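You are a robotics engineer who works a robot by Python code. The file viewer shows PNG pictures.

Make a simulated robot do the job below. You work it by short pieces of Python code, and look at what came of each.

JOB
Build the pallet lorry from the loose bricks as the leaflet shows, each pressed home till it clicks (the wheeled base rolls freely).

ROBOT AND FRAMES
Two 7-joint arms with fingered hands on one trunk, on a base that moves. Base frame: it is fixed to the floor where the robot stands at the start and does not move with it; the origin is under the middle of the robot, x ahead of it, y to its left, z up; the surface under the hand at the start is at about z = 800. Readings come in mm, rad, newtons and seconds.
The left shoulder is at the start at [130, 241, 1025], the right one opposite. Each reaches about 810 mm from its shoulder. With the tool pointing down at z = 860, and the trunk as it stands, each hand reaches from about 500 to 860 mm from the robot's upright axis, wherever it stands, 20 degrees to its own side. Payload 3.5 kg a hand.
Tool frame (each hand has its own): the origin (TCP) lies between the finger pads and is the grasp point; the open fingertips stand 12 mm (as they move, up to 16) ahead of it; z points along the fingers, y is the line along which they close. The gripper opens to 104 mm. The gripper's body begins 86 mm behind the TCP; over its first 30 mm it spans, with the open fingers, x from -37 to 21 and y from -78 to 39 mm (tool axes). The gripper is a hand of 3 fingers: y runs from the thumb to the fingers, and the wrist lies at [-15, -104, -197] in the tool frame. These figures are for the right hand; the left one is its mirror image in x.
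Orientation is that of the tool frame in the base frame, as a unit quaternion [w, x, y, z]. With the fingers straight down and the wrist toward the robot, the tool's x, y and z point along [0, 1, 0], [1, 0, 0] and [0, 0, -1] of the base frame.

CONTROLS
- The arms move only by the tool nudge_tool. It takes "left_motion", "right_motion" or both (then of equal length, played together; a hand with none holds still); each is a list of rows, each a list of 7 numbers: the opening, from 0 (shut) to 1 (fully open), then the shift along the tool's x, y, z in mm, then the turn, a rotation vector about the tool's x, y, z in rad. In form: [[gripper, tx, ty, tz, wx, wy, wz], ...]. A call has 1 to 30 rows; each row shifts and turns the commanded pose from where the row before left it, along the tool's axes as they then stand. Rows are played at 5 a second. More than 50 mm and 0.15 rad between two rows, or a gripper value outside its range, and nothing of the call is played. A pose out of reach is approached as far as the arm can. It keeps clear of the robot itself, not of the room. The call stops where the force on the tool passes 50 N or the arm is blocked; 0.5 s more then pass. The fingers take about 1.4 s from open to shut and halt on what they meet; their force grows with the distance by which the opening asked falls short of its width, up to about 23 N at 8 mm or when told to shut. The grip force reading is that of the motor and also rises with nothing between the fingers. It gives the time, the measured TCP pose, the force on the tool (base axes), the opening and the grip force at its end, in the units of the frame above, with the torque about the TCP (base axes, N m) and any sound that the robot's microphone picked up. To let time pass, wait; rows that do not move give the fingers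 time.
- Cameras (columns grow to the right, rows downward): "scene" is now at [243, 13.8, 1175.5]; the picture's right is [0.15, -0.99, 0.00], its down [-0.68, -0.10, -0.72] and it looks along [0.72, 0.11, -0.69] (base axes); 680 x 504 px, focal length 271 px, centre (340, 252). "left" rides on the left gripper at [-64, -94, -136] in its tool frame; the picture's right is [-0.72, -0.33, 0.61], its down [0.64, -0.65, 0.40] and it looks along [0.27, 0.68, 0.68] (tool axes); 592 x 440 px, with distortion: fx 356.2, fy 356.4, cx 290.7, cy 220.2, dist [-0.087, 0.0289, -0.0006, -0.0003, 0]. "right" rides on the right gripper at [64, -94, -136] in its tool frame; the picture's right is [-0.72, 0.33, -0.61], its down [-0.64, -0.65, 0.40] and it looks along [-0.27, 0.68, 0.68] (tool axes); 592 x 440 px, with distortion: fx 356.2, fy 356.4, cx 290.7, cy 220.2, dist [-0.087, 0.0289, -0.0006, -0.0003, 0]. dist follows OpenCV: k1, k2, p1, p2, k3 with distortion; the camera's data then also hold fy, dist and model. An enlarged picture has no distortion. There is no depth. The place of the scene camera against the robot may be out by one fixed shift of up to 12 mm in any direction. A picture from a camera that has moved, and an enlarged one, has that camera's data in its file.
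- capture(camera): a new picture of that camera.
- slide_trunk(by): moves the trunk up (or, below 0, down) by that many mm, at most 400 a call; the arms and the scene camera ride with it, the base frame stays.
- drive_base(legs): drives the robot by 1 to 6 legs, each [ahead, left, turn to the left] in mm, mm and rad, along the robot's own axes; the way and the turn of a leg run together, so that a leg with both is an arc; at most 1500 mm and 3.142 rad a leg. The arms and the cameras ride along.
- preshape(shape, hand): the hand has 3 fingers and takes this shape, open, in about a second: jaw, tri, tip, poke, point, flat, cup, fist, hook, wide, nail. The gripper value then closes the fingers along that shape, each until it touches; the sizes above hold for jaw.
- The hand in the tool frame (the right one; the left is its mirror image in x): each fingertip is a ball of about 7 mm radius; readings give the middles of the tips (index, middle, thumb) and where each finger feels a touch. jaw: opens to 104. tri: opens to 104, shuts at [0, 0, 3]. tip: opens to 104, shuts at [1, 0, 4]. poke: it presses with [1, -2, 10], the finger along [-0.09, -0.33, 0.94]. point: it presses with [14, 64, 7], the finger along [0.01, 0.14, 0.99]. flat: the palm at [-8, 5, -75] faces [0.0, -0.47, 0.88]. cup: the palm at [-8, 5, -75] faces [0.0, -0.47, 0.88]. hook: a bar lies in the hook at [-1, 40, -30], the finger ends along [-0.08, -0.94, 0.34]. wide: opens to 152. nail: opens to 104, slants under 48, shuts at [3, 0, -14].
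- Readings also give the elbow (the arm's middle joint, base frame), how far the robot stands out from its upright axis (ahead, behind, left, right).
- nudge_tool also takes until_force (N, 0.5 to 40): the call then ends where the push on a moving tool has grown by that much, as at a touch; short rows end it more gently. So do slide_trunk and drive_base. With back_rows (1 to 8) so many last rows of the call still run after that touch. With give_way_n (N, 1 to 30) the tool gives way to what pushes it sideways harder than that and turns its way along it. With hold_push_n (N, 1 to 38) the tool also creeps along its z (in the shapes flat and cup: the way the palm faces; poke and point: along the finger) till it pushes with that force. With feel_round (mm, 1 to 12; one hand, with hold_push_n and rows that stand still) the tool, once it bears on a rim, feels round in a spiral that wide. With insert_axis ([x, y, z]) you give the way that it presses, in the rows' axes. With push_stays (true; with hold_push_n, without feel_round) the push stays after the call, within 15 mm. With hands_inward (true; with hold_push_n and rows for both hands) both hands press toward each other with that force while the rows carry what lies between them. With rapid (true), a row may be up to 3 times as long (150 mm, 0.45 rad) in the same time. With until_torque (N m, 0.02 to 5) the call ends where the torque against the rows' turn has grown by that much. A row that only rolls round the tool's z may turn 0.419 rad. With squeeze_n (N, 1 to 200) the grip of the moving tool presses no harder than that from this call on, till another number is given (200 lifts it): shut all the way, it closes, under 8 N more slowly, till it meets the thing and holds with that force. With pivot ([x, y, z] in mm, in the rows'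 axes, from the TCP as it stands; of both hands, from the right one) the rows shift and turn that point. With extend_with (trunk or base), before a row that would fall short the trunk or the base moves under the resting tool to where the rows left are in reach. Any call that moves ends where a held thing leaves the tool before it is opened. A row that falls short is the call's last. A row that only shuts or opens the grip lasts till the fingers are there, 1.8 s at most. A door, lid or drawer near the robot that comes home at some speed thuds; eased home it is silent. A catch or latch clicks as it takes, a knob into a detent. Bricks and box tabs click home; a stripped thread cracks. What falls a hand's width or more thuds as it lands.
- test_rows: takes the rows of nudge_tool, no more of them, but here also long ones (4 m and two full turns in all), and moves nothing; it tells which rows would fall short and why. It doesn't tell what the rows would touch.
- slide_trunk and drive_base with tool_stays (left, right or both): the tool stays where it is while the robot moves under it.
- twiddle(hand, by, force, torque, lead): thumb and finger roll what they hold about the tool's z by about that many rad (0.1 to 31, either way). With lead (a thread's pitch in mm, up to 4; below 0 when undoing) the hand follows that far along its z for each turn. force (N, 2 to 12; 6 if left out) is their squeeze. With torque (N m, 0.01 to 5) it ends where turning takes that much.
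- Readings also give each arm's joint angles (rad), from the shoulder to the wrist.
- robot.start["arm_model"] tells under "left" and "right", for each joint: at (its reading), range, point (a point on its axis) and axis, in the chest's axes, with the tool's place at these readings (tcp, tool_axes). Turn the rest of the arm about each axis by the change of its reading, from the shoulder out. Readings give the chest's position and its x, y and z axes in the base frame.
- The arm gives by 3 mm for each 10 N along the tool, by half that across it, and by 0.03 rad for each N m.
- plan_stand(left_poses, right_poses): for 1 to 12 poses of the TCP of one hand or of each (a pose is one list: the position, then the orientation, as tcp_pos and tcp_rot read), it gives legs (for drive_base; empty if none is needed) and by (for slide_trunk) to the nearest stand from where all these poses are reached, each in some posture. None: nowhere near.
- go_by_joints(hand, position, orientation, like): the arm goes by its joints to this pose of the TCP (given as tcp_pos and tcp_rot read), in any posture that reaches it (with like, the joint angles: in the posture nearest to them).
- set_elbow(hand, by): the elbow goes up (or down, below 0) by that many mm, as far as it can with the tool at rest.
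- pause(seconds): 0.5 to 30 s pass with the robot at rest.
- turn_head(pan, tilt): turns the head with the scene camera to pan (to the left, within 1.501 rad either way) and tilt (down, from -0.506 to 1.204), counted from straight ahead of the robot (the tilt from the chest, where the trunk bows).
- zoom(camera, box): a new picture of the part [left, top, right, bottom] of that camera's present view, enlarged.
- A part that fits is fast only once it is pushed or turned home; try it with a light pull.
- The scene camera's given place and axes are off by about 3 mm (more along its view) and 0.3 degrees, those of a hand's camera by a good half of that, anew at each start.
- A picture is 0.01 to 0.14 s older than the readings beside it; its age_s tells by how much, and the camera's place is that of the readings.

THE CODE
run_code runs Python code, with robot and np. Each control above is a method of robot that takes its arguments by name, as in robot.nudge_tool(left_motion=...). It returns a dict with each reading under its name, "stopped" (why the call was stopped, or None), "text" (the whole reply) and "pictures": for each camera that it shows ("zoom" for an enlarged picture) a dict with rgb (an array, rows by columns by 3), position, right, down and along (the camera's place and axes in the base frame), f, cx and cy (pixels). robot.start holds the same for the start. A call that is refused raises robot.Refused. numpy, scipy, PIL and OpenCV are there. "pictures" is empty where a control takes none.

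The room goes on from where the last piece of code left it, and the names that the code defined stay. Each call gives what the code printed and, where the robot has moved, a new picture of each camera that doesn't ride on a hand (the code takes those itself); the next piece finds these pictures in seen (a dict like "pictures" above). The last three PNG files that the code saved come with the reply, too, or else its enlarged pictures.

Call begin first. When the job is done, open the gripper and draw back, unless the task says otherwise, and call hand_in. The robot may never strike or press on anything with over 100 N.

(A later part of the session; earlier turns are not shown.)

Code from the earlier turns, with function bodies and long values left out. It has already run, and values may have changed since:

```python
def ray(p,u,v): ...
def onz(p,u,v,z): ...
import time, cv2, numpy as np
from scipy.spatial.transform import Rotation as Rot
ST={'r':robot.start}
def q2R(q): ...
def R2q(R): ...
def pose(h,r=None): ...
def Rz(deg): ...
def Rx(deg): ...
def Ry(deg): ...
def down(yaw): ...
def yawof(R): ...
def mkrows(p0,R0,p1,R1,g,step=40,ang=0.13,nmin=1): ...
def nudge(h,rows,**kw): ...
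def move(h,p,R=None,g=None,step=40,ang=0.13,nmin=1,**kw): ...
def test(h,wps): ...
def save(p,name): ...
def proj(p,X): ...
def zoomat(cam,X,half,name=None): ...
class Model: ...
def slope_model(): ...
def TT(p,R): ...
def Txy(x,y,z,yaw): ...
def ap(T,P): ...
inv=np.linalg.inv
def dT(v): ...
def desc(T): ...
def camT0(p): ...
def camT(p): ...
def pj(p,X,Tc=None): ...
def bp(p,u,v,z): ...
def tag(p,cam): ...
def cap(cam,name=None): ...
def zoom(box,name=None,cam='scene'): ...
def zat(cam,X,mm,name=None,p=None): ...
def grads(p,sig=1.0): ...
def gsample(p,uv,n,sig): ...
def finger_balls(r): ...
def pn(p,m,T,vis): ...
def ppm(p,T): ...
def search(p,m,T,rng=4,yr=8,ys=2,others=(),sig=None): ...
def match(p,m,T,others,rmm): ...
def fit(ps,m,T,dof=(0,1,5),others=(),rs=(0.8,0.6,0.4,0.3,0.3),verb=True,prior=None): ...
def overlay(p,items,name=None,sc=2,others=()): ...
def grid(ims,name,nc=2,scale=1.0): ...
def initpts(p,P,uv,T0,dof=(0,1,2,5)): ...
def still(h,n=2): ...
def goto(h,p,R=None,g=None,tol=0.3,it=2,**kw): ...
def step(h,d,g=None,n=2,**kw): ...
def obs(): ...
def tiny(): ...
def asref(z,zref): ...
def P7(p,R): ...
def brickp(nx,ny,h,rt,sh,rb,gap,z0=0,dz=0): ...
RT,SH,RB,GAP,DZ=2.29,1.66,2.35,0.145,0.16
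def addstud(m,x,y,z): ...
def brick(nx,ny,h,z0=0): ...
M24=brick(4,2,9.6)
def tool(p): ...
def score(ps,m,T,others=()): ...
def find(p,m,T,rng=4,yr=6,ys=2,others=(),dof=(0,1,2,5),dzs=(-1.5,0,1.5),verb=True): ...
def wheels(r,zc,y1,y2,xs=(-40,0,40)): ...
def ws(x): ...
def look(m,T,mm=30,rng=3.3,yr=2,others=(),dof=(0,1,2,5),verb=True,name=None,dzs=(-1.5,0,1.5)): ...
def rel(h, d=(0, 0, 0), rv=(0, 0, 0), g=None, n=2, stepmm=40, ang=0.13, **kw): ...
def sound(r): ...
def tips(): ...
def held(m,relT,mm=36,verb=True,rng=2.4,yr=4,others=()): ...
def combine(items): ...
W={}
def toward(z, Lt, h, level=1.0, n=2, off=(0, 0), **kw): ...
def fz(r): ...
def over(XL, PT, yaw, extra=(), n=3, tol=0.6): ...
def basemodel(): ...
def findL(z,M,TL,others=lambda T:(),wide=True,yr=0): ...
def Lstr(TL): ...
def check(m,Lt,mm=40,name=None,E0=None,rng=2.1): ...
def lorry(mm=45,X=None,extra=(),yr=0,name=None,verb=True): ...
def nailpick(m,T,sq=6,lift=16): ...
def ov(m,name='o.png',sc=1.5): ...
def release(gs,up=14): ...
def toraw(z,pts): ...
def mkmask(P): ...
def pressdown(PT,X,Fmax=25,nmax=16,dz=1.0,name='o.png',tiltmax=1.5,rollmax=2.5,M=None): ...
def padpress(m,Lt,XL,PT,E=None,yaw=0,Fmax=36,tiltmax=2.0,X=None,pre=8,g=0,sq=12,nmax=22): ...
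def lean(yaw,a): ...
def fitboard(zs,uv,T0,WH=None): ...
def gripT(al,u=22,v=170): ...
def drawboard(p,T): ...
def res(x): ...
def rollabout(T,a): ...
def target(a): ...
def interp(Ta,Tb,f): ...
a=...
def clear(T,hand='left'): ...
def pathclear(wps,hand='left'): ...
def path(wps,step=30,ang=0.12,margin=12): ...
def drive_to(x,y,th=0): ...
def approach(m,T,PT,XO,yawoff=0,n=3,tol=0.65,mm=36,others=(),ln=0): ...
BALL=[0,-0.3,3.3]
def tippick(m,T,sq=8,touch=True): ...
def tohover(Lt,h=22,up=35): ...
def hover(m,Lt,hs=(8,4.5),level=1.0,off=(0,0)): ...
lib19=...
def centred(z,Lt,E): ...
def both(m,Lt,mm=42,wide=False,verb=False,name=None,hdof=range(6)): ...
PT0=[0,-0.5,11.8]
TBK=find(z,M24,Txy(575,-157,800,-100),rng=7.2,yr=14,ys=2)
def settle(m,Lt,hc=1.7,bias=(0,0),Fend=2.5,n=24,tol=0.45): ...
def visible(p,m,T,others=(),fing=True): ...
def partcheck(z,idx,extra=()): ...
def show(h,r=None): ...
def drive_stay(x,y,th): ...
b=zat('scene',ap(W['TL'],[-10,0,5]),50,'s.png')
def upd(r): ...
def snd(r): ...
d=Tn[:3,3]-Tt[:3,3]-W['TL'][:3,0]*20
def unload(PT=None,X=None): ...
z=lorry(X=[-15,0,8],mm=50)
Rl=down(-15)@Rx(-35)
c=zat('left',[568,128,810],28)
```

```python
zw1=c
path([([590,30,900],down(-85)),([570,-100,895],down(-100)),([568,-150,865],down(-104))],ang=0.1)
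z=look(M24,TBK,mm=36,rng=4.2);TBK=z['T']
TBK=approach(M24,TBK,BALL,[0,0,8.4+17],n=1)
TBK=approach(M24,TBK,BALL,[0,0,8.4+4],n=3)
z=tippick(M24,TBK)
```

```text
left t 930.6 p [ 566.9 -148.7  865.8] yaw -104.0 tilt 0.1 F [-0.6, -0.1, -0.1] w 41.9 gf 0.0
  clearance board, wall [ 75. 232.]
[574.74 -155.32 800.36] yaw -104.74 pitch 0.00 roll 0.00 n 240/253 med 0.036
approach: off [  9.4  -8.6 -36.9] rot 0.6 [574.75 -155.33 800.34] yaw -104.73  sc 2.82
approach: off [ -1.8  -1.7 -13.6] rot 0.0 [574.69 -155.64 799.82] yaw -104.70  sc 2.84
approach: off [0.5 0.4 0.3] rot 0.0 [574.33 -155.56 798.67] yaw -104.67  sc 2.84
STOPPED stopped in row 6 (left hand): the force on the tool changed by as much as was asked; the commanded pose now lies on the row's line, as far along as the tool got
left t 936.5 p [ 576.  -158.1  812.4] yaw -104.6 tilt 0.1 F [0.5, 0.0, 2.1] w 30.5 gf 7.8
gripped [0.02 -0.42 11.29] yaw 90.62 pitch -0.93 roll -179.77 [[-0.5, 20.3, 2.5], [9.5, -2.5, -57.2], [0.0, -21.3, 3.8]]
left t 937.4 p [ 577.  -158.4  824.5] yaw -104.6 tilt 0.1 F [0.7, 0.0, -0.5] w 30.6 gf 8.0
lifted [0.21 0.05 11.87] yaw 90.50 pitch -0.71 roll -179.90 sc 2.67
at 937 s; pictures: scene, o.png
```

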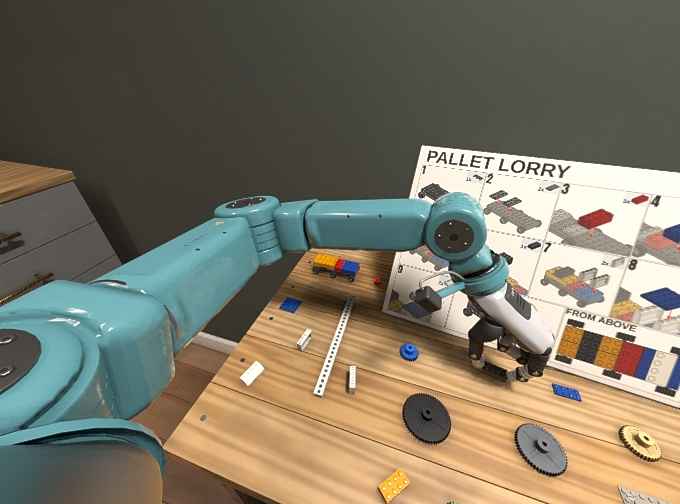

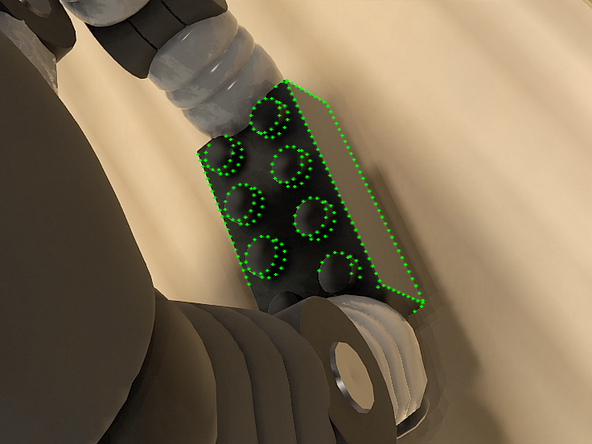

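```python
rel('left',[-5,0,65],stepmm=15,n=0)
path([([575,-60,905],down(-92)),([610,80,915],down(-60)),([710,150,915],down(-15))],step=25,ang=0.1)
Lt=Txy(-24,0,12.8,90);tohover(Lt,h=18,up=25)
z=both(M24,Lt,wide=True)
z=hover(M24,Lt,hs=(9,4.5))
z=settle(M24,Lt,hc=1.7,bias=(0,0),Fend=2.5,n=16)
```

```text
left t 944.4 p [709.2 151.6 914.2] yaw -15.1 tilt 0.3 F [-0.2, 0.2, 0.2] w 30.8 gf 7.5
  clearance board, wall [ 83. 144.]
hand yaw -4.1
left t 947.0 p [755.8 151.9 856.2] yaw -4.0 tilt 0.7 F [-1.0, -0.1, 0.2] w 30.6 gf 7.7
  clearance board, wall [115.  98.]
err -1.75 1.35 16.11 ypr -0.4 -0.0 0.5 | c 15.14 2.10 | rel 0.6 -0.0 11.9 | sc 2.83 2.87 | L 755.1 126.3 815.9 -94.63 F [-1.0, -0.1, 0.2]
err -0.33 0.37 8.11 ypr -0.1 -0.1 0.0 | c 8.03 0.49 | rel 0.7 -0.1 11.8 | sc 2.82 2.87 | L 757.8 126.4 814.6 -94.58 F [-0.1, 0.3, 0.4]
err -0.32 0.38 5.07 ypr 0.2 -0.2 0.2 | c 5.02 0.50 | rel 0.7 -0.0 11.9 | sc 2.78 2.87 | L 756.2 125.8 816.4 -94.65 F [0.4, 0.0, 0.2]
err 0.60 0.70 3.08 ypr 0.2 -0.2 0.0 | c 4.25 0.23 | rel 0.6 -0.1 11.8 | sc 2.79 2.88 | L 756.2 128.2 814.8 -94.63 F [0.1, -0.3, -0.4]
err -0.40 -0.24 2.98 ypr 2.0 -0.3 -0.4 | c 2.38 0.03 | rel 0.1 -0.1 11.8 | sc 2.80 2.87 | L 757.2 126.9 815.5 -94.68 F [0.1, 0.4, 0.1]
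err -0.66 -0.86 2.98 ypr 0.1 0.3 -0.4 | c 1.62 0.35 | rel 0.0 -0.2 11.8 | sc 2.79 2.87 | L 756.0 127.3 815.3 -94.81 F [0.3, -0.5, -0.5]
err 0.02 0.37 2.80 ypr 0.1 0.2 -0.5 | c 3.08 0.30 | rel 0.0 -0.2 11.8 | sc 2.80 2.87 | L 757.4 126.6 816.6 -94.64 F [-0.7, 0.4, 0.9]
err 0.02 0.56 2.85 ypr -0.5 0.2 -0.4 | c 3.28 0.45 | rel 0.2 -0.1 11.8 | sc 2.80 2.86 | L 757.4 126.6 816.6 -94.65 F [-0.7, 0.6, 0.3]
err 0.38 -0.48 2.90 ypr -0.5 0.3 -0.3 | c 2.96 0.61 | rel 0.2 -0.2 11.8 | sc 2.81 2.87 | L 756.3 126.4 815.1 -94.59 F [0.0, 0.7, -0.7]
err 0.24 0.17 2.51 ypr -0.5 0.3 -0.4 | c 2.90 0.01 | rel 0.2 -0.2 11.8 | sc 2.81 2.86 | L 755.2 125.9 814.0 -94.58 F [0.4, -0.3, -0.2]
err 0.12 0.09 1.32 ypr 0.1 -0.3 -0.0 | c 1.52 0.01 | rel 0.9 -0.4 12.0 | sc 2.77 2.87 | L 756.5 127.5 816.0 -95.41 F [1.6, -0.3, 1.4]
err 0.10 0.08 1.33 ypr 0.0 -0.4 0.2 | c 1.49 0.01 | rel 0.2 -0.4 11.5 | sc 2.80 2.86 | L 756.2 127.0 815.6 -95.47 F [0.5, -1.0, 3.9]
at 957 s; pictures: scene, o.png
```

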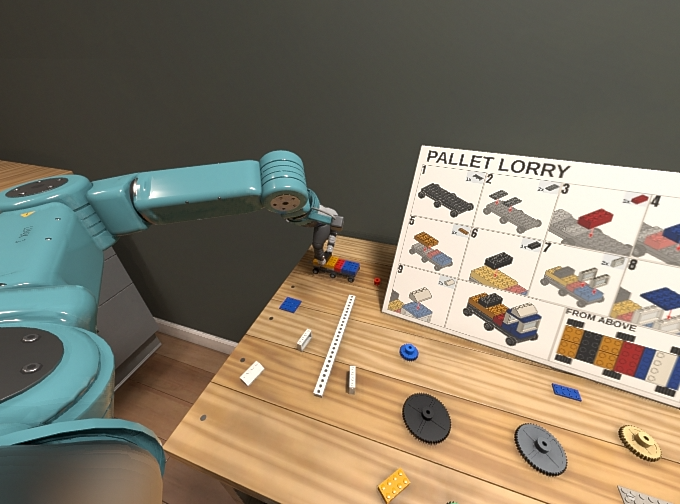

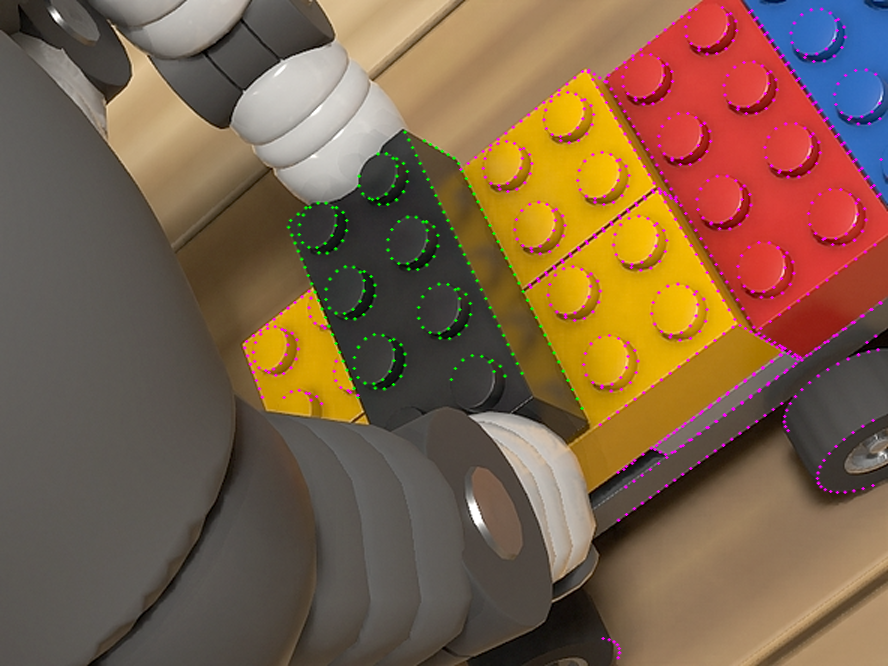

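```python
release([0.32,0.36,0.40,0.42],up=22)
z=check(M24,Lt)
if centred(z,Lt,z['E'])[1]<0.3 and centred(z,Lt,z['E'])[0]<1.65:
    r=padpress(M24,Lt,[-24-2.2,0,12.8+1.3+11.3],PT0,g=0.04,X=[-12,0,10],Fmax=36)
    if W['clicked'] and r['left_ft_force'][2]<30: r=pressdown(PT0,[-12,0,10],Fmax=32,nmax=4,dz=2.0)
    unload(X=[-12,0,10])
    r=rel('left',[-4,8,8],g=0.42,n=4)
    z=check(M24,Lt,name='o.png')
```

```text
left t 960.9 p [758.7 150.2 863.6] yaw -5.4 tilt 0.6 F [-0.2, 0.5, 0.8] w 42.9 gf 0.1
on lorry [0.00 0.02 1.48] yaw 0.10 pitch -0.31 roll 0.03 | z if centred 1.49 (miss 0.01) | sc 2.78 2.86 | L 756.6 126.7 815.7 -95.64
[[-1.0, 8.7, 3.2], [9.1, -4.3, -46.3], [0.4, -9.9, 3.3]]
over: off [ 0.865  1.746 -2.503]
over: off [-0.294 -0.037 -5.534]
over: off [-0.339 -0.033  0.333]
0 F [ 0.7 -0.8  1.4] pt [-26.3   0.3  26. ] L 756.3 125.7 yaw -95.6 tilt 0.2 -0.1 sc 2.89 []
1 F [-0.9 -0.3  3.4] pt [-26.5   0.2  25.7] L 756.2 125.3 yaw -95.6 tilt 0.2 -0.1 sc 2.90 []
2 F [-1.4  1.7  7.5] pt [-25.8   0.3  25.5] L 756.3 126.0 yaw -95.6 tilt 0.2 -0.1 sc 2.90 []
3 F [ 0.6 -0.3  7.2] pt [-26.5   1.1  23.2] L 756.6 126.6 yaw -95.6 tilt 0.1 -0.1 sc 2.88 []
4 F [-1.1  0.9  9.9] pt [-26.2   0.9  23.6] L 756.7 125.5 yaw -95.6 tilt 0.2 -0.1 sc 2.90 []
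5 F [-2.1  1.1 15.3] pt [-26.    0.5  23.5] L 755.6 125.2 yaw -95.7 tilt 0.1 -0.1 sc 2.89 []
6 F [-0.5  0.3 17.9] pt [-26.6   1.1  23.5] L 755.3 125.0 yaw -95.6 tilt 0.1 0.0 sc 2.89 []
7 F [-2.6  0.6 20.7] pt [-26.7   1.1  23.7] L 755.3 125.0 yaw -95.6 tilt 0.1 0.0 sc 2.89 []
8 F [ 6.5 -2.  22.8] pt [-26.5   3.4  23.3] L 756.5 125.3 yaw -95.5 tilt 0.0 0.1 sc 2.89 []
9 F [ 6.  -0.2 23.5] pt [-26.2   3.8  23. ] L 756.6 124.9 yaw -95.5 tilt 0.2 -0.0 sc 2.89 []
10 F [ 3.8 -0.9 28.2] pt [-25.1   3.5  23.2] L 756.9 125.6 yaw -95.4 tilt 0.2 0.1 sc 2.91 []
   >> 981.4 heard: click
11 F [ 0.7  0.1 31.8] pt [-25.    3.1  23.1] L 755.5 125.9 yaw -95.5 tilt 0.1 0.1 sc 2.89 []
[[-1.1, 11.8, 4.3], [8.7, -4.2, -46.8], [0.5, -9.1, 2.5]]
eased [2.6, 0.2, 3.3] 3.6 0.1
  lift 1.2 gf 0.0 [752.33 126.93 815.70] yaw -93.81 pitch 0.13 roll 0.00 sc 2.85
  lift 0.5 gf 0.0 [751.00 128.13 816.24] yaw -93.76 pitch 0.78 roll -0.17 sc 2.78
  lift -0.1 gf 0.0 [752.55 127.39 815.38] yaw -93.81 pitch 0.15 roll 0.05 sc 2.86
left t 989.1 p [758.8 151.6 867.2] yaw -5.3 tilt 0.2 F [-0.7, 1.2, -0.6] w 6.4 gf 0.1
on lorry [-0.09 -0.02 0.24] yaw 0.21 pitch -0.13 roll 0.39 | z if centred 0.09 (miss 0.03) | sc 2.76 2.88 | L 751.9 128.7 815.8 -93.97
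at 990 s; pictures: scene, o.png
```

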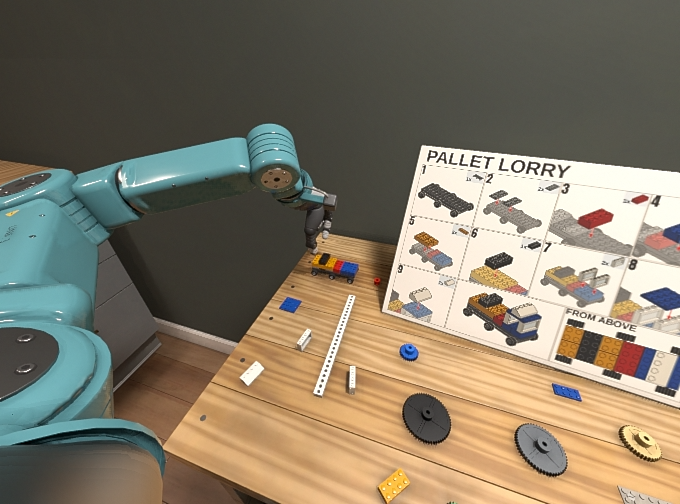

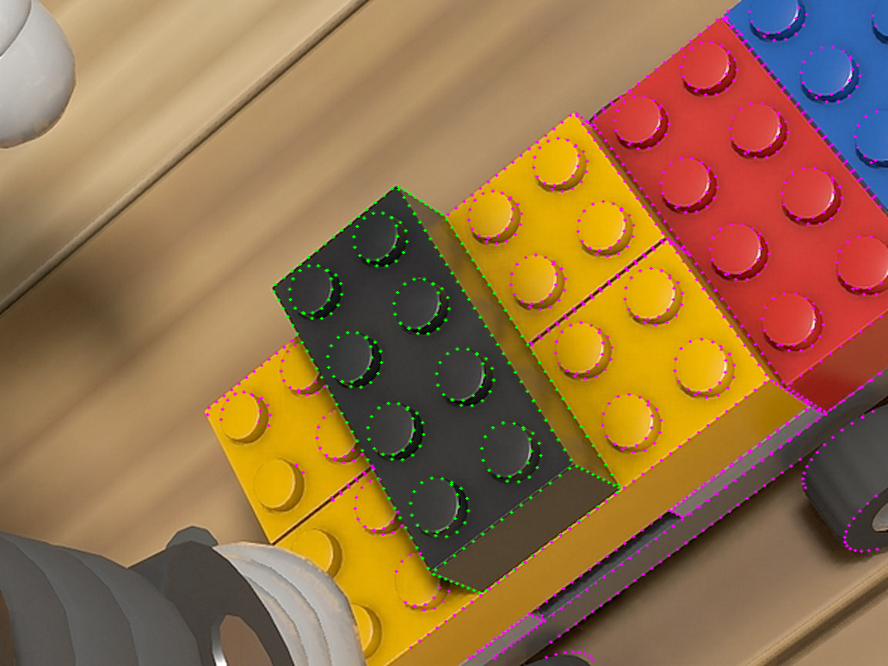

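```python
W['parts'].append((M24,Lt));W['ML']=combine(W['parts'])
def window_model():
    m=Model();m.box([-16+GAP,-4+GAP,DZ],[16-GAP,4-GAP,19.2])
    for i in range(4): addstud(m,8*i-12,0,19.2)
    m.dim=(4,1,19.2);return m.done()
MW=window_model()
TW1=initpts(zw1,[[-12,0,20.86],[12,0,20.86],[15.85,3.85,19.2],[15.85,3.85,0.1]],[[412,127],[177,192],[153,245],[246,293]],Txy(568,128,800,-20))
TW1=fit(zw1,MW,TW1,dof=(0,1,2,5));o1=overlay(zw1,[(MW,TW1)],sc=1)
path([([660,60,940],down(-35))])
drive_to(10,0,0);upd(robot.turn_head(pan=0.25,tilt=0.65))
yw=np.degrees(np.arctan2(TW1[1,0],TW1[0,0]))
print(test('left',[(TW1[:3,3]+[0,0,70],down(yw)),(TW1[:3,3]+[0,0,12],down(yw)),([700,120,900],down(-4)),([752,85,835],down(-4))]).split('\n')[0])
path([(TW1[:3,3]+[-8,8,90],down(yw)),(TW1[:3,3]+[-8,8,62],down(yw))])
z=look(MW,TW1,mm=30);TW1=z['T'];grid([o1,overlay(z,[(MW,TW1)],sc=1)],'o.png')
```

```text
init [562.60 127.65 799.35] yaw -12.54 pitch 0.00 roll 0.00 1.1841264391759978
[562.69 127.75 799.82] yaw -12.33 pitch 0.00 roll 0.00 n 235/260 med 0.022
left t 992.7 p [657.3  61.8 940.2] yaw -35.3 tilt 0.4 F [-1.0, 0.1, 0.8] w 44.5 gf 0.0
  clearance board, wall [ 53. 108.]
drive None [5.9, -5.6, -0.008] [] clear 58
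every row is in reach
left t 1000.0 p [555.4 136.5 862.2] yaw -12.3 tilt 0.3 F [-0.2, 0.0, -0.3] w 44.5 gf 0.1
  clearance board, wall [142. 298.]
[561.90 128.83 799.52] yaw -12.32 pitch 0.00 roll 0.00 n 261/262 med 0.033
at 1000 s; pictures: scene, o.png
```

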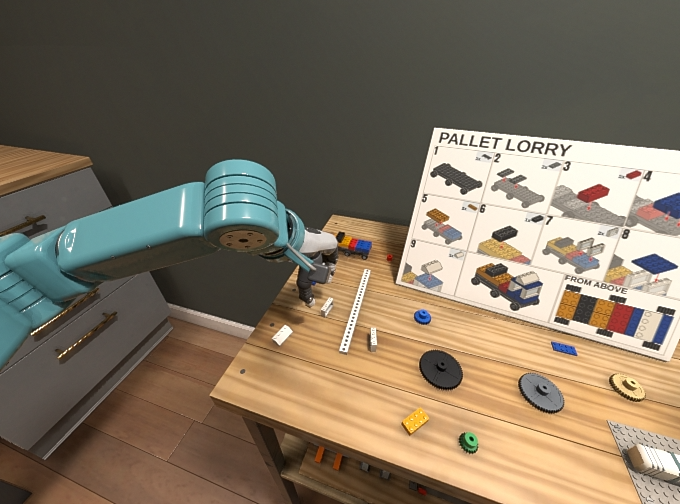

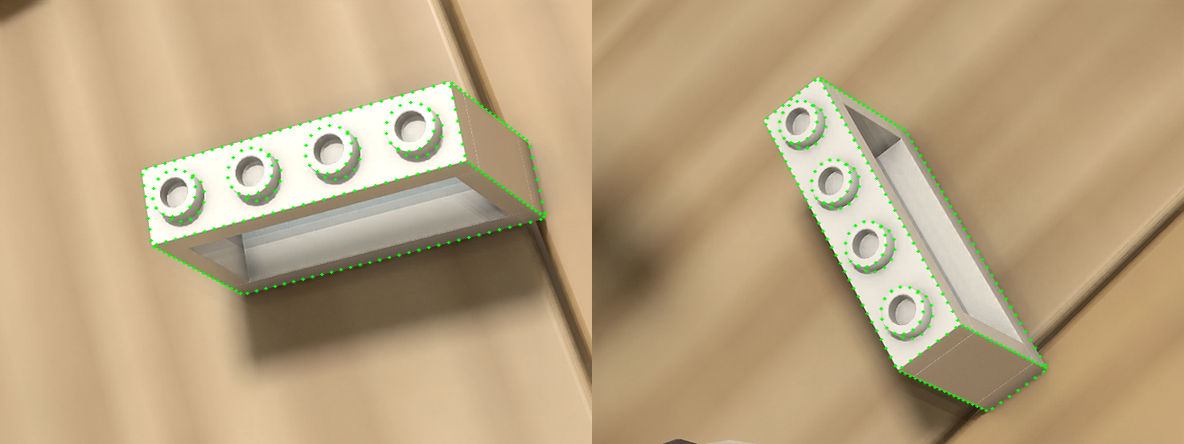

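```python
def inpart(p,T,u,v,x):
    Tc=inv(T)@camT(p);d=Tc[:3,:3]@[(u-p['cx'])/p['f'],(v-p['cy'])/p['f'],1];o=Tc[:3,3];return o+d*(x-o[0])/d[0]
Tv1=fit(zw1,MW,Txy(562.69,127.75,799.82,-12.33),dof=(0,1,2,5),verb=False)
for xx in (12.5,13.5): print('side A',inpart(zw1,Tv1,249,281,xx),inpart(zw1,Tv1,244,249,xx),'side B',inpart(z,TW1,308,136,xx),inpart(z,TW1,290,152,xx))
zb=zat('left',ap(TW1,[6,0,8]),15)
TW1=approach(MW,TW1,BALL,[0,0,32],n=1,mm=32)
TW1=approach(MW,TW1,BALL,[0,0,10.5],n=4,mm=32,tol=0.55)
z=tippick(MW,TW1,sq=8,touch=False)
grid([zb,overlay(z,[(MW,z['T'])],sc=1)],'o.png')
```

```text
side A [12.5    4.723  5.661] [12.5    1.419  5.66 ] side B [12.5   -4.482  5.529] [12.5   -1.707  5.194]
side A [13.5    3.901  3.406] [13.5    0.563  3.406] side B [13.5   -4.027  3.882] [13.5   -1.229  3.544]
approach: off [  8.4  -8.9 -27.3] rot 0.0 [561.94 128.84 799.50] yaw -12.33 pi sc 2.93
approach: off [ -0.3   0.4 -22.3] rot 0.0 [563.86 127.38 798.30] yaw -12.46 pi sc 2.84
approach: off [-0.4  0.1 -0.1] rot 0.0 [563.41 128.26 799.31] yaw -12.34 pi sc 2.85
left t 1003.8 p [564.9 126.7 813.6] yaw -12.3 tilt 0.3 F [0.1, 0.2, 0.4] w 29.7 gf 8.0
gripped [-0.63 -0.60 13.34] yaw 90.29 pitch -0.81 roll -179.71 [[0.7, 20.3, 3.3], [8.9, -3.8, -54.3], [-0.2, -21.7, 3.3]]
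left t 1004.8 p [565.1 127.5 830.3] yaw -12.3 tilt 0.3 F [0.0, 0.4, -0.6] w 29.6 gf 7.4
lifted [-0.70 -0.93 12.92] yaw 90.58 pitch -0.89 roll -179.58 sc 2.78
at 1005 s; pictures: scene, o.png
```

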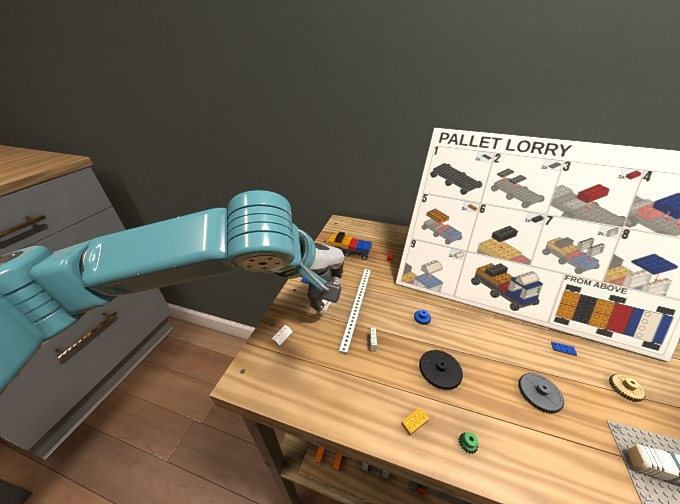

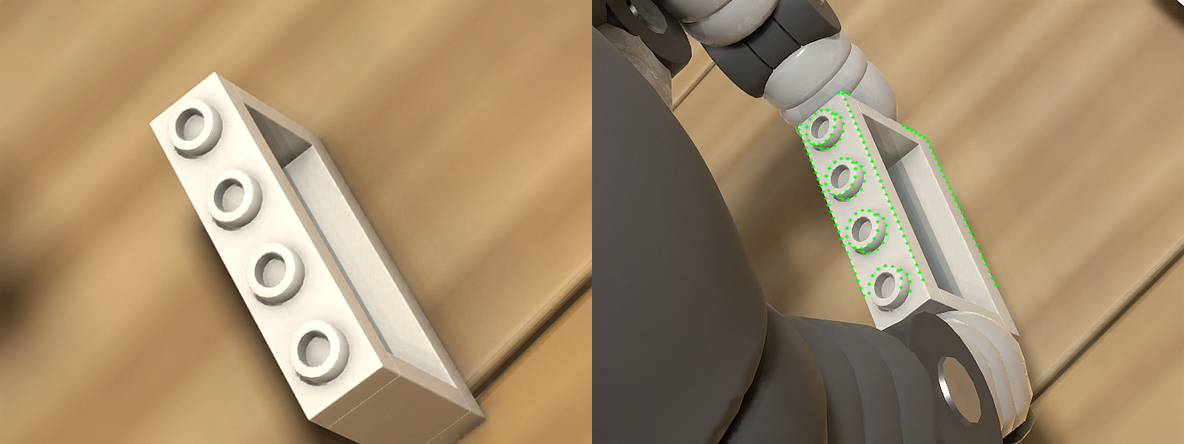

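```python
rel('left',[0,0,60],stepmm=15,n=0)
path([([680,125,905],down(-6))],step=25)
Lt=Txy(20,0,9.6,90);tohover(Lt,h=16,up=25)
nudge('left',[[0,0,0,0,0,0,0]]*4,squeeze_n=22);show('left');print(tips().tolist())
z=both(MW,Lt,wide=True);print(desc(W['rel']))
z=hover(MW,Lt,hs=(8,4.5))
z=settle(MW,Lt,hc=1.7,bias=(0,0),Fend=2.5,n=16)
```

```text
left t 1008.2 p [679.9 127.5 904.7] yaw -6.0 tilt 0.4 F [1.3, 0.3, -1.0] w 29.6 gf 7.9
  clearance board, wall [105. 172.]
hand yaw -3.4
left t 1011.0 p [752.6 109.7 854.3] yaw -3.3 tilt 0.9 F [-0.2, 0.1, 0.1] w 29.3 gf 7.3
  clearance board, wall [ 82. 101.]
left t 1011.9 p [752.6 109.7 854.4] yaw -3.3 tilt 0.9 F [0.3, 0.6, -0.3] w 26.7 gf 21.7
[[0.8, 20.0, 3.6], [9.2, -2.8, -59.5], [0.0, -21.0, 2.5]]
err 1.35 1.28 15.94 ypr 0.7 -0.5 0.5 | c 18.61 0.30 | rel -0.4 -0.8 12.6 | sc 2.82 2.86 | L 750.6 126.8 815.9 -93.92 F [0.3, 0.6, -0.3]
[-0.42 -0.78 12.63] yaw 89.83 pitch -0.40 roll -179.21
err -0.11 -0.50 7.32 ypr -0.2 0.0 -0.2 | c 6.82 0.36 | rel -0.5 -0.9 12.5 | sc 2.78 2.87 | L 750.6 127.6 816.5 -93.90 F [-0.1, 0.3, -0.3]
err -0.15 -0.58 5.47 ypr -0.3 0.0 -0.1 | c 4.86 0.41 | rel -0.5 -0.9 12.4 | sc 2.80 2.88 | L 751.7 129.1 815.4 -93.93 F [-0.1, -0.5, -0.1]
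err -0.25 0.68 3.12 ypr -0.3 -0.1 -0.2 | c 3.33 0.71 | rel -0.4 -0.8 12.6 | sc 2.82 2.88 | L 750.5 128.2 815.4 -93.84 F [0.5, -0.7, 0.8]
err -0.06 -0.46 3.37 ypr -0.3 -0.1 -0.2 | c 2.97 0.36 | rel -0.5 -0.9 12.5 | sc 2.81 2.87 | L 752.0 128.1 815.5 -93.83 F [0.1, -0.1, 0.1]
err -0.19 -0.38 3.43 ypr -0.3 0.1 -0.2 | c 2.93 0.21 | rel -0.5 -1.0 12.4 | sc 2.82 2.87 | L 752.1 128.1 815.5 -93.83 F [0.5, -0.4, 0.1]
err -0.18 -0.39 2.49 ypr -0.2 0.2 -0.1 | c 2.01 0.23 | rel -0.5 -1.0 12.4 | sc 2.84 2.88 | L 751.9 128.4 816.6 -93.97 F [0.7, 0.7, 0.9]
err -0.15 -0.43 2.48 ypr -0.2 0.3 -0.3 | c 2.01 0.28 | rel -0.6 -1.0 12.1 | sc 2.81 2.87 | L 751.9 128.4 816.6 -93.97 F [0.3, 0.4, 2.3]
err 0.45 -0.35 2.22 ypr -0.4 0.5 0.2 | c 2.48 0.54 | rel -0.4 -1.0 12.1 | sc 2.83 2.86 | L 751.0 126.4 815.7 -93.86 F [-1.4, 1.0, 3.1]
err 0.33 -0.36 2.33 ypr -0.2 0.6 0.3 | c 2.43 0.48 | rel -0.4 -0.9 12.1 | sc 2.82 2.85 | L 751.4 127.0 816.5 -93.92 F [1.1, 0.1, 1.8]
err 0.22 -0.42 2.46 ypr -0.4 0.5 -0.2 | c 2.40 0.47 | rel -0.4 -0.8 11.6 | sc 2.83 2.87 | L 751.8 128.6 815.2 -93.86 F [0.1, -0.4, 4.9]
err 0.23 -0.39 2.41 ypr -0.4 0.7 -0.1 | c 2.38 0.46 | rel -0.4 -0.8 11.6 | sc 2.81 2.87 | L 751.8 128.3 815.2 -93.87 F [-0.1, -0.6, 5.3]
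err 0.21 -0.37 2.42 ypr -0.6 0.7 -0.4 | c 2.39 0.43 | rel -0.4 -0.8 11.4 | sc 2.81 2.87 | L 751.8 128.0 815.2 -93.86 F [-0.3, 0.2, 6.4]
err 0.22 -0.33 2.33 ypr -0.6 0.7 -0.2 | c 2.34 0.40 | rel -0.3 -0.7 11.2 | sc 2.79 2.87 | L 751.5 127.6 816.6 -93.88 F [0.8, 0.1, 8.2]
err 0.18 -0.34 2.36 ypr -0.5 0.8 -0.1 | c 2.32 0.38 | rel -0.3 -0.8 11.0 | sc 2.79 2.86 | L 751.5 127.2 816.6 -93.89 F [0.2, -0.9, 9.3]
err 0.15 -0.35 2.41 ypr -0.6 0.8 -0.1 | c 2.33 0.38 | rel -0.3 -0.8 11.0 | sc 2.80 2.88 | L 751.5 127.1 816.6 -93.87 F [0.0, -0.2, 9.3]
err 0.20 -0.30 2.30 ypr -0.6 0.8 -0.2 | c 2.31 0.36 | rel -0.3 -0.7 10.9 | sc 2.78 2.86 | L 751.5 127.0 816.6 -93.88 F [-0.8, -0.2, 10.7]
err 0.19 -0.34 2.48 ypr -0.8 0.6 -0.7 | c 2.45 0.39 | rel -0.4 -1.1 10.3 | sc 2.78 2.88 | L 751.9 127.6 815.3 -93.85 F [-1.8, -0.3, 12.0]
err 0.01 -0.33 2.57 ypr -0.7 1.0 -1.3 | c 2.35 0.29 | rel -0.6 -1.1 10.2 | sc 2.80 2.86 | L 751.9 127.6 815.2 -93.85 F [0.4, -0.9, 12.5]
Traceback (most recent call last):
  File "code116", line 8, in <module>
    z=settle(MW,Lt,hc=1.7,bias=(0,0),Fend=2.5,n=16)
Exception: not settled
at 1028 s; pictures: scene, o.png
```

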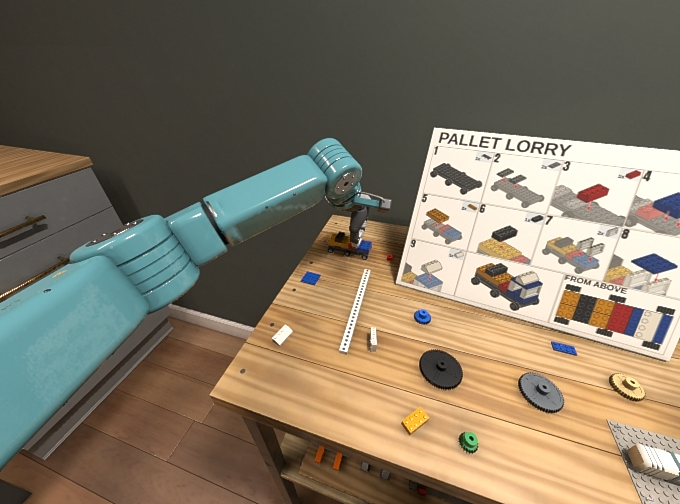

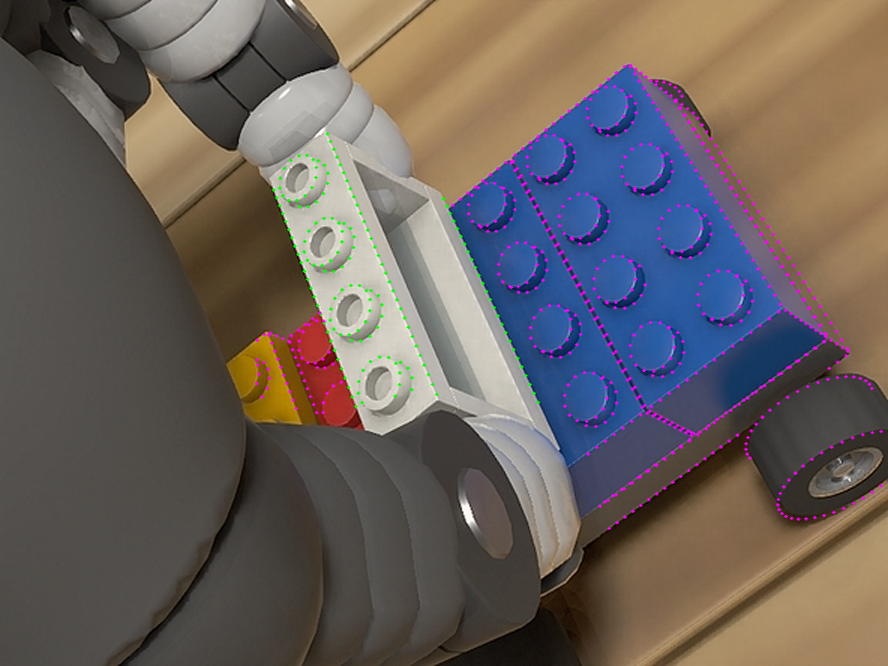

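```python
r=rel('left',[0,0,7],stepmm=2,n=3);z=both(MW,Lt,mm=26)
a=zat('left',ap(W['TL']@Lt,[0,0,6]),20);b=zat('scene',ap(W['TL']@Lt,[0,0,6]),40)
T2=fit(a,MW,tool(a)@W['rel'],range(6),rs=(0.4,0.3,0.25));print(desc(inv(W['TL']@Lt)@T2))
grid([a,overlay(a,[(MW,T2),(W['ML'],W['TL'])],sc=1),b],'o.png')
```

```text
err 0.45 1.68 2.17 ypr -9.5 1.2 -1.7 | c 3.86 1.21 | rel -2.2 -0.5 11.5 | sc 2.78 2.90 | L 751.3 123.3 816.7 -93.92 F [-1.1, -0.2, 4.8]
[750.65 105.06 828.29] yaw -13.49 pitch 1.13 roll -1.75 n 153/154 med 0.013
[0.58 1.74 2.03] yaw -9.57 pitch 1.13 roll -1.75
at 1030 s; pictures: scene, o.png
```

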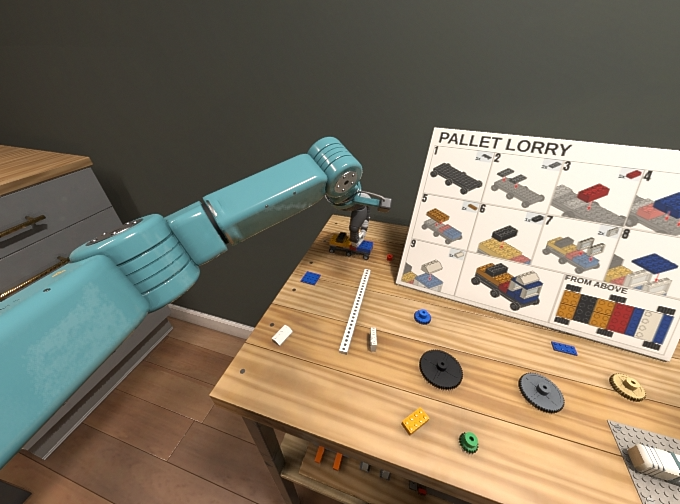

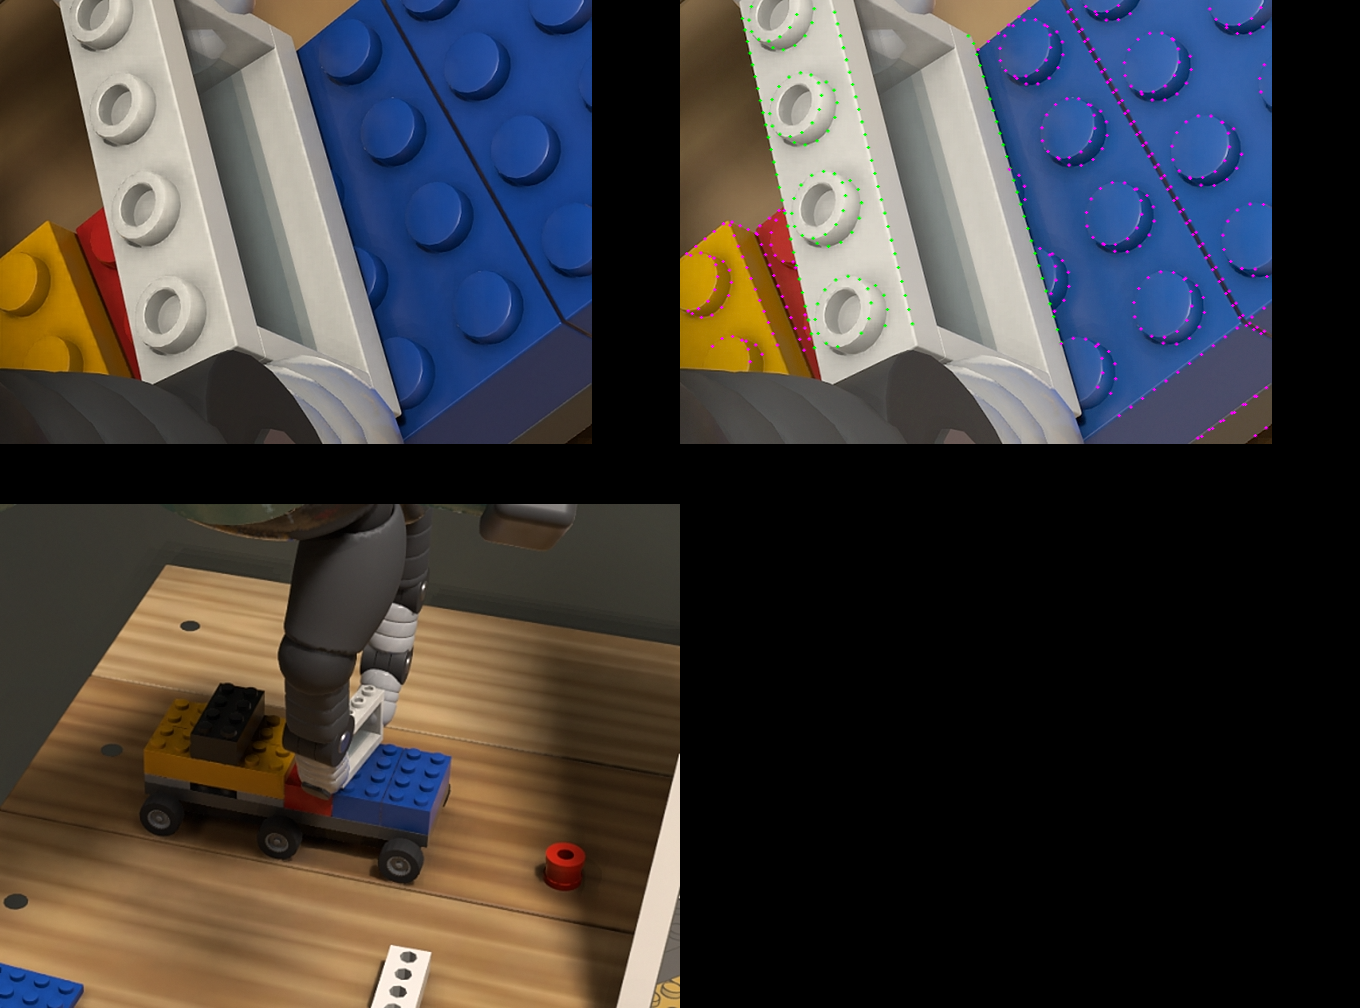

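```python
print(tips().tolist(),ST['r']['left_grip_width'],ST['r']['left_grip_force'])
r=nudge('left',[[0,0,0,0,0,0,0]]*3,squeeze_n=6);show('left');print(tips().tolist())
z=both(MW,Lt,wide=True);print(desc(W['rel']))
r=rel('left',[0,0,7],stepmm=1.5,n=3);show('left');print(tips().tolist())
z=both(MW,Lt,wide=True,name='o.png');print(desc(W['rel']))
```

```text
[[-4.5, 19.6, 4.6], [9.2, -2.8, -59.5], [1.1, -20.0, 1.8]] 28.7 21.3
left t 1031.0 p [750.8 109.5 838.8] yaw -4.4 tilt 1.2 F [-0.2, -0.2, 4.9] w 29.2 gf 6.8
[[1.7, 21.3, 3.9], [9.2, -2.8, -59.5], [-2.0, -20.7, 3.2]]
err -0.43 1.91 2.80 ypr -5.7 2.3 -7.7 | c 3.65 1.85 | rel -0.8 -1.4 10.7 | sc 2.14 2.82 | L 751.4 124.8 816.5 -93.91 F [-0.2, -0.2, 4.9]
[-0.82 -1.35 10.68] yaw 95.17 pitch -3.13 roll 173.35
left t 1032.9 p [750.2 108.1 843.2] yaw -4.4 tilt 1.0 F [-0.7, 0.6, 0.3] w 27.5 gf 5.3
[[0.6, 21.7, 3.7], [9.2, -2.8, -59.5], [-1.0, -20.2, 3.1]]
err 0.24 0.31 4.77 ypr 1.8 1.1 -0.8 | c 5.27 0.13 | rel -1.0 -0.4 12.5 | sc 2.83 2.88 | L 752.7 126.9 815.4 -93.90 F [-0.7, 0.6, 0.3]
[-0.99 -0.36 12.52] yaw 87.77 pitch -1.71 roll -179.77
at 1033 s; pictures: scene, o.png
```

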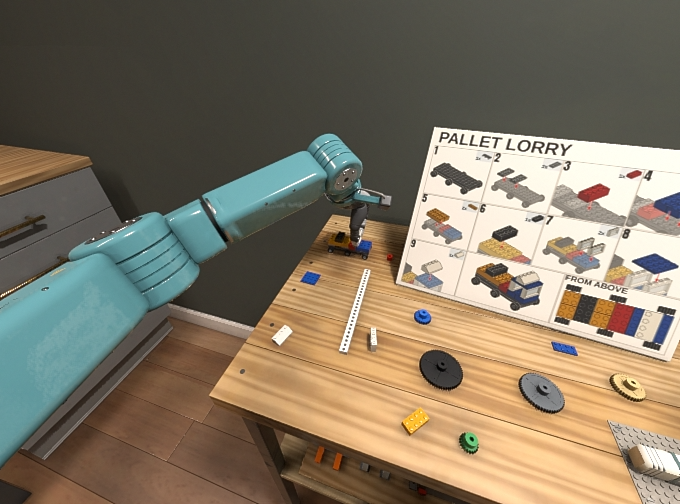

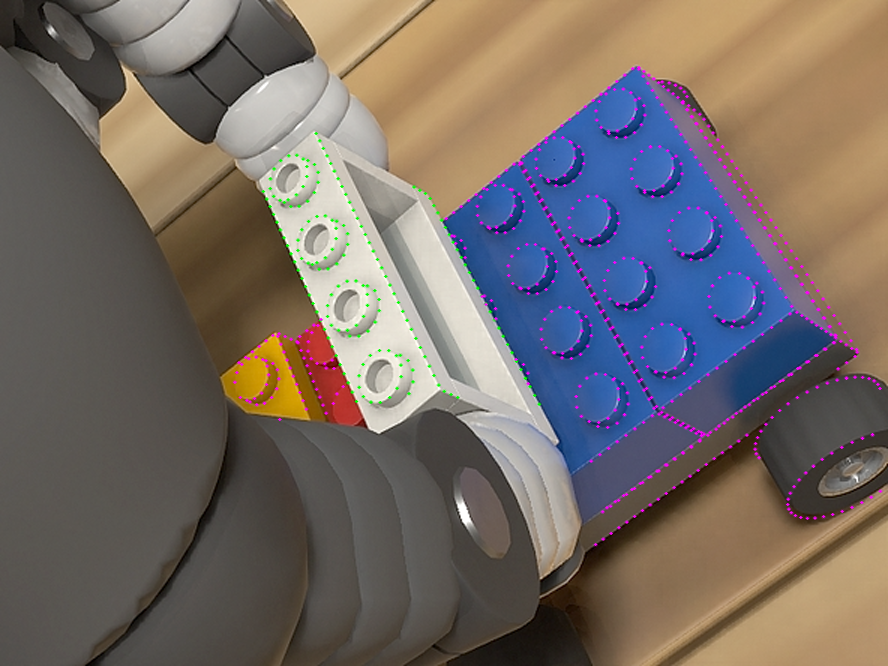

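```python
src=lib19.replace("    W['sc']=score(z,m,Tp)\n    TL=","    W['sc']=score(z,m,Tp);W['rel0']=inv(tool(z))@Tp\n    v=camT(z)[:3,3]-Tp[:3,3];Tp=Tp.copy();Tp[:3,3]-=W.get('bias',0)*v/v[2];W['relb']=True\n    TL=").replace("Tp0=tool(z)@W['rel']\n","Tp0=tool(z)@W['rel']\n    if W.get('relb'): v=camT(z)[:3,3]-Tp0[:3,3];Tp0[:3,3]+=W.get('bias',0)*v/v[2]\n")
open('lib19.py','w').write(src);exec(src)
lib22=r'''
def settle(m,Lt,bias=(0,0),Fend=2.5,n=24,tol=(0.4,0.28)):
    z=W['z'];bias=np.array(bias,float);tol=np.array(tol);slides=0
    for i in range(n):
        E=z['E'];h=E[2,3];F=ST['r']['left_ft_force'][2];e=E[:2,3]-bias
        eu=Rot.from_matrix(E[:3,:3]).as_euler('ZYX',degrees=True);yawerr=abs(eu[0]);hz,miss=centred(z,Lt,E);A=(W['TL']@Lt)[:3,:2]
        if hz<1.62 and miss<0.15 and h<1.62 and np.abs(E[:2,3]).max()<0.5:
            if F>Fend or h<0.4: ov(m);return z
            r=rel('left',[0,0,-1],n=3)
        elif F>1.5:
            if abs(e[1])<tol[1] and abs(e[0])<1.2 and slides<3 and F<4 and yawerr<0.9:
                slides+=1;r=rel('left',A@[-np.sign(e[0])*max(abs(e[0]),0.7),0],n=3);print('slide')
            else: r=rel('left',[0,0,1.5+F/1.3],n=3);slides=0;print('lift')
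        elif (np.abs(e)<=tol+(0.1 if h<2 else 0)).all() and yawerr<0.7:
            r=rel('left',[0,0,-1.0 if h<3.5 else -2.0],n=3)
        else:
            ht=float(np.clip(h,2.7,3.5))
            if yawerr<0.55: r=rel('left',-A@(e*(np.abs(e)>tol*0.8))+[0,0,ht-h],n=3)
            else: r=toward(z,Lt,ht,level=0,n=3,off=bias)
        z=both(m,Lt)
        if W['sc']<2.15 or z['scL']<2.15: ov(m);raise Exception('poor fit')
    ov(m);raise Exception('not settled')
'''
open('lib22.py','w').write(lib22); exec(lib22)
W['bias']=0.6;W['relb']=False
nudge('left',[[0,0,0,0,0,0,0]]*3,squeeze_n=9)
z=both(MW,Lt)
z=hover(MW,Lt,hs=(4,))
z=settle(MW,Lt,n=20)
```

```text
err 0.41 1.18 4.20 ypr -1.8 2.1 -0.3 | c 5.53 0.78 | rel -0.1 -0.2 13.0 | sc 2.81 2.87 | L 752.7 126.9 815.5 -93.88 F [0.5, -1.1, -0.4]
err -0.67 -0.28 4.50 ypr -0.1 0.4 0.1 | c 3.60 0.13 | rel -0.1 -0.4 12.9 | sc 2.81 2.86 | L 753.0 128.0 817.4 -93.88 F [-0.2, -0.2, 0.5]
err 0.20 -0.24 3.37 ypr 1.2 0.0 -0.4 | c 3.41 0.31 | rel -0.4 -0.4 13.2 | sc 2.87 2.89 | L 751.1 127.5 816.4 -93.88 F [-0.4, 0.1, 0.1]
err -0.08 -0.59 3.37 ypr 0.2 -0.3 -0.5 | c 2.88 0.46 | rel -0.6 -0.6 13.2 | sc 2.82 2.86 | L 751.3 127.8 816.0 -93.87 F [0.0, -0.4, 0.0]
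err -0.46 0.48 3.37 ypr 0.2 -0.1 -0.5 | c 3.20 0.64 | rel -0.5 -0.6 13.3 | sc 2.82 2.86 | L 751.8 127.1 815.8 -93.90 F [0.1, -0.6, 0.0]
err 0.89 -0.32 3.38 ypr 0.2 -0.2 -0.4 | c 4.12 0.75 | rel -0.5 -0.6 13.3 | sc 2.81 2.87 | L 750.2 127.3 815.4 -93.84 F [-0.3, 0.2, -0.3]
err -0.20 -0.55 3.44 ypr 0.2 -0.2 -0.5 | c 2.86 0.35 | rel -0.6 -0.6 13.2 | sc 2.81 2.87 | L 751.2 128.5 816.0 -93.90 F [0.2, 0.6, 0.5]
err -0.47 0.52 3.34 ypr 0.2 -0.2 -0.4 | c 3.17 0.69 | rel -0.6 -0.6 13.2 | sc 2.82 2.88 | L 751.3 127.8 815.8 -93.86 F [-0.3, 0.6, 0.1]
err -0.49 0.39 3.44 ypr 0.2 -0.2 -0.5 | c 3.17 0.59 | rel -0.6 -0.7 13.2 | sc 2.84 2.86 | L 751.3 127.8 815.8 -93.86 F [0.0, 1.0, 1.0]
err -0.48 0.41 3.41 ypr 0.2 -0.2 -0.5 | c 3.16 0.61 | rel -0.6 -0.7 13.2 | sc 2.84 2.87 | L 751.3 127.8 815.8 -93.87 F [0.8, 0.8, -0.7]
err 0.78 -0.36 3.46 ypr 0.2 -0.2 -0.5 | c 4.06 0.72 | rel -0.6 -0.7 13.2 | sc 2.82 2.87 | L 751.0 128.4 816.2 -93.91 F [-0.1, 0.6, 0.7]
err -0.47 0.51 3.37 ypr 0.2 -0.1 -0.4 | c 3.20 0.69 | rel -0.5 -0.6 13.3 | sc 2.82 2.87 | L 751.4 127.4 815.6 -93.91 F [-0.2, 0.0, -0.4]
err 0.87 -0.24 3.31 ypr 0.2 -0.3 -0.5 | c 4.08 0.67 | rel -0.5 -0.6 13.3 | sc 2.85 2.89 | L 750.8 127.0 816.1 -93.88 F [1.2, 0.1, 0.2]
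err -0.16 -0.44 3.32 ypr 0.2 -0.2 -0.5 | c 2.85 0.29 | rel -0.5 -0.6 13.3 | sc 2.80 2.87 | L 751.1 126.6 815.4 -93.95 F [-0.5, 0.4, -0.1]
err -0.41 -0.38 3.55 ypr 1.2 -0.2 -0.3 | c 2.86 0.11 | rel -0.3 -0.8 13.2 | sc 2.88 2.88 | L 751.2 126.6 815.5 -93.94 F [-0.3, 0.2, 1.3]
err -0.68 0.71 3.46 ypr 0.3 -0.4 -0.2 | c 3.17 0.96 | rel -0.3 -0.8 13.2 | sc 2.85 2.86 | L 750.5 128.1 816.0 -93.89 F [-0.4, -0.6, 0.4]
err 0.67 -0.11 3.51 ypr 0.2 -0.8 -0.3 | c 4.16 0.44 | rel -0.3 -0.7 13.1 | sc 2.84 2.87 | L 752.2 127.3 816.1 -93.92 F [0.0, 0.3, 0.2]
err 0.61 0.12 3.37 ypr 0.1 -0.8 -0.2 | c 4.12 0.21 | rel -0.3 -0.8 13.2 | sc 2.85 2.88 | L 752.1 127.3 816.1 -93.94 F [-0.5, 0.6, 0.4]
err -0.40 0.18 3.18 ypr -0.7 -1.2 0.0 | c 2.87 0.36 | rel 0.0 -0.8 13.4 | sc 2.82 2.87 | L 751.0 126.3 815.5 -93.96 F [-0.5, -0.5, 0.2]
err -0.39 0.12 3.31 ypr -0.3 -1.3 0.1 | c 2.97 0.31 | rel 0.0 -0.8 13.3 | sc 2.84 2.88 | L 751.7 128.6 815.9 -93.88 F [-0.6, -0.1, 0.8]
err -0.37 0.09 2.15 ypr -0.3 -1.3 0.1 | c 1.81 0.27 | rel 0.1 -0.8 13.4 | sc 2.83 2.88 | L 750.4 127.4 816.0 -93.95 F [-1.1, -0.2, 0.1]
err -0.30 -0.08 1.77 ypr 0.0 -1.0 -0.6 | c 1.40 0.09 | rel -0.1 -0.9 13.1 | sc 2.84 2.88 | L 751.0 126.8 816.0 -94.11 F [-0.8, 0.1, 1.3]
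Traceback (most recent call last):
  File "code119", line 32, in <module>
    z=settle(MW,Lt,n=20)
Exception: not settled
at 1053 s; pictures: scene, o.png
```

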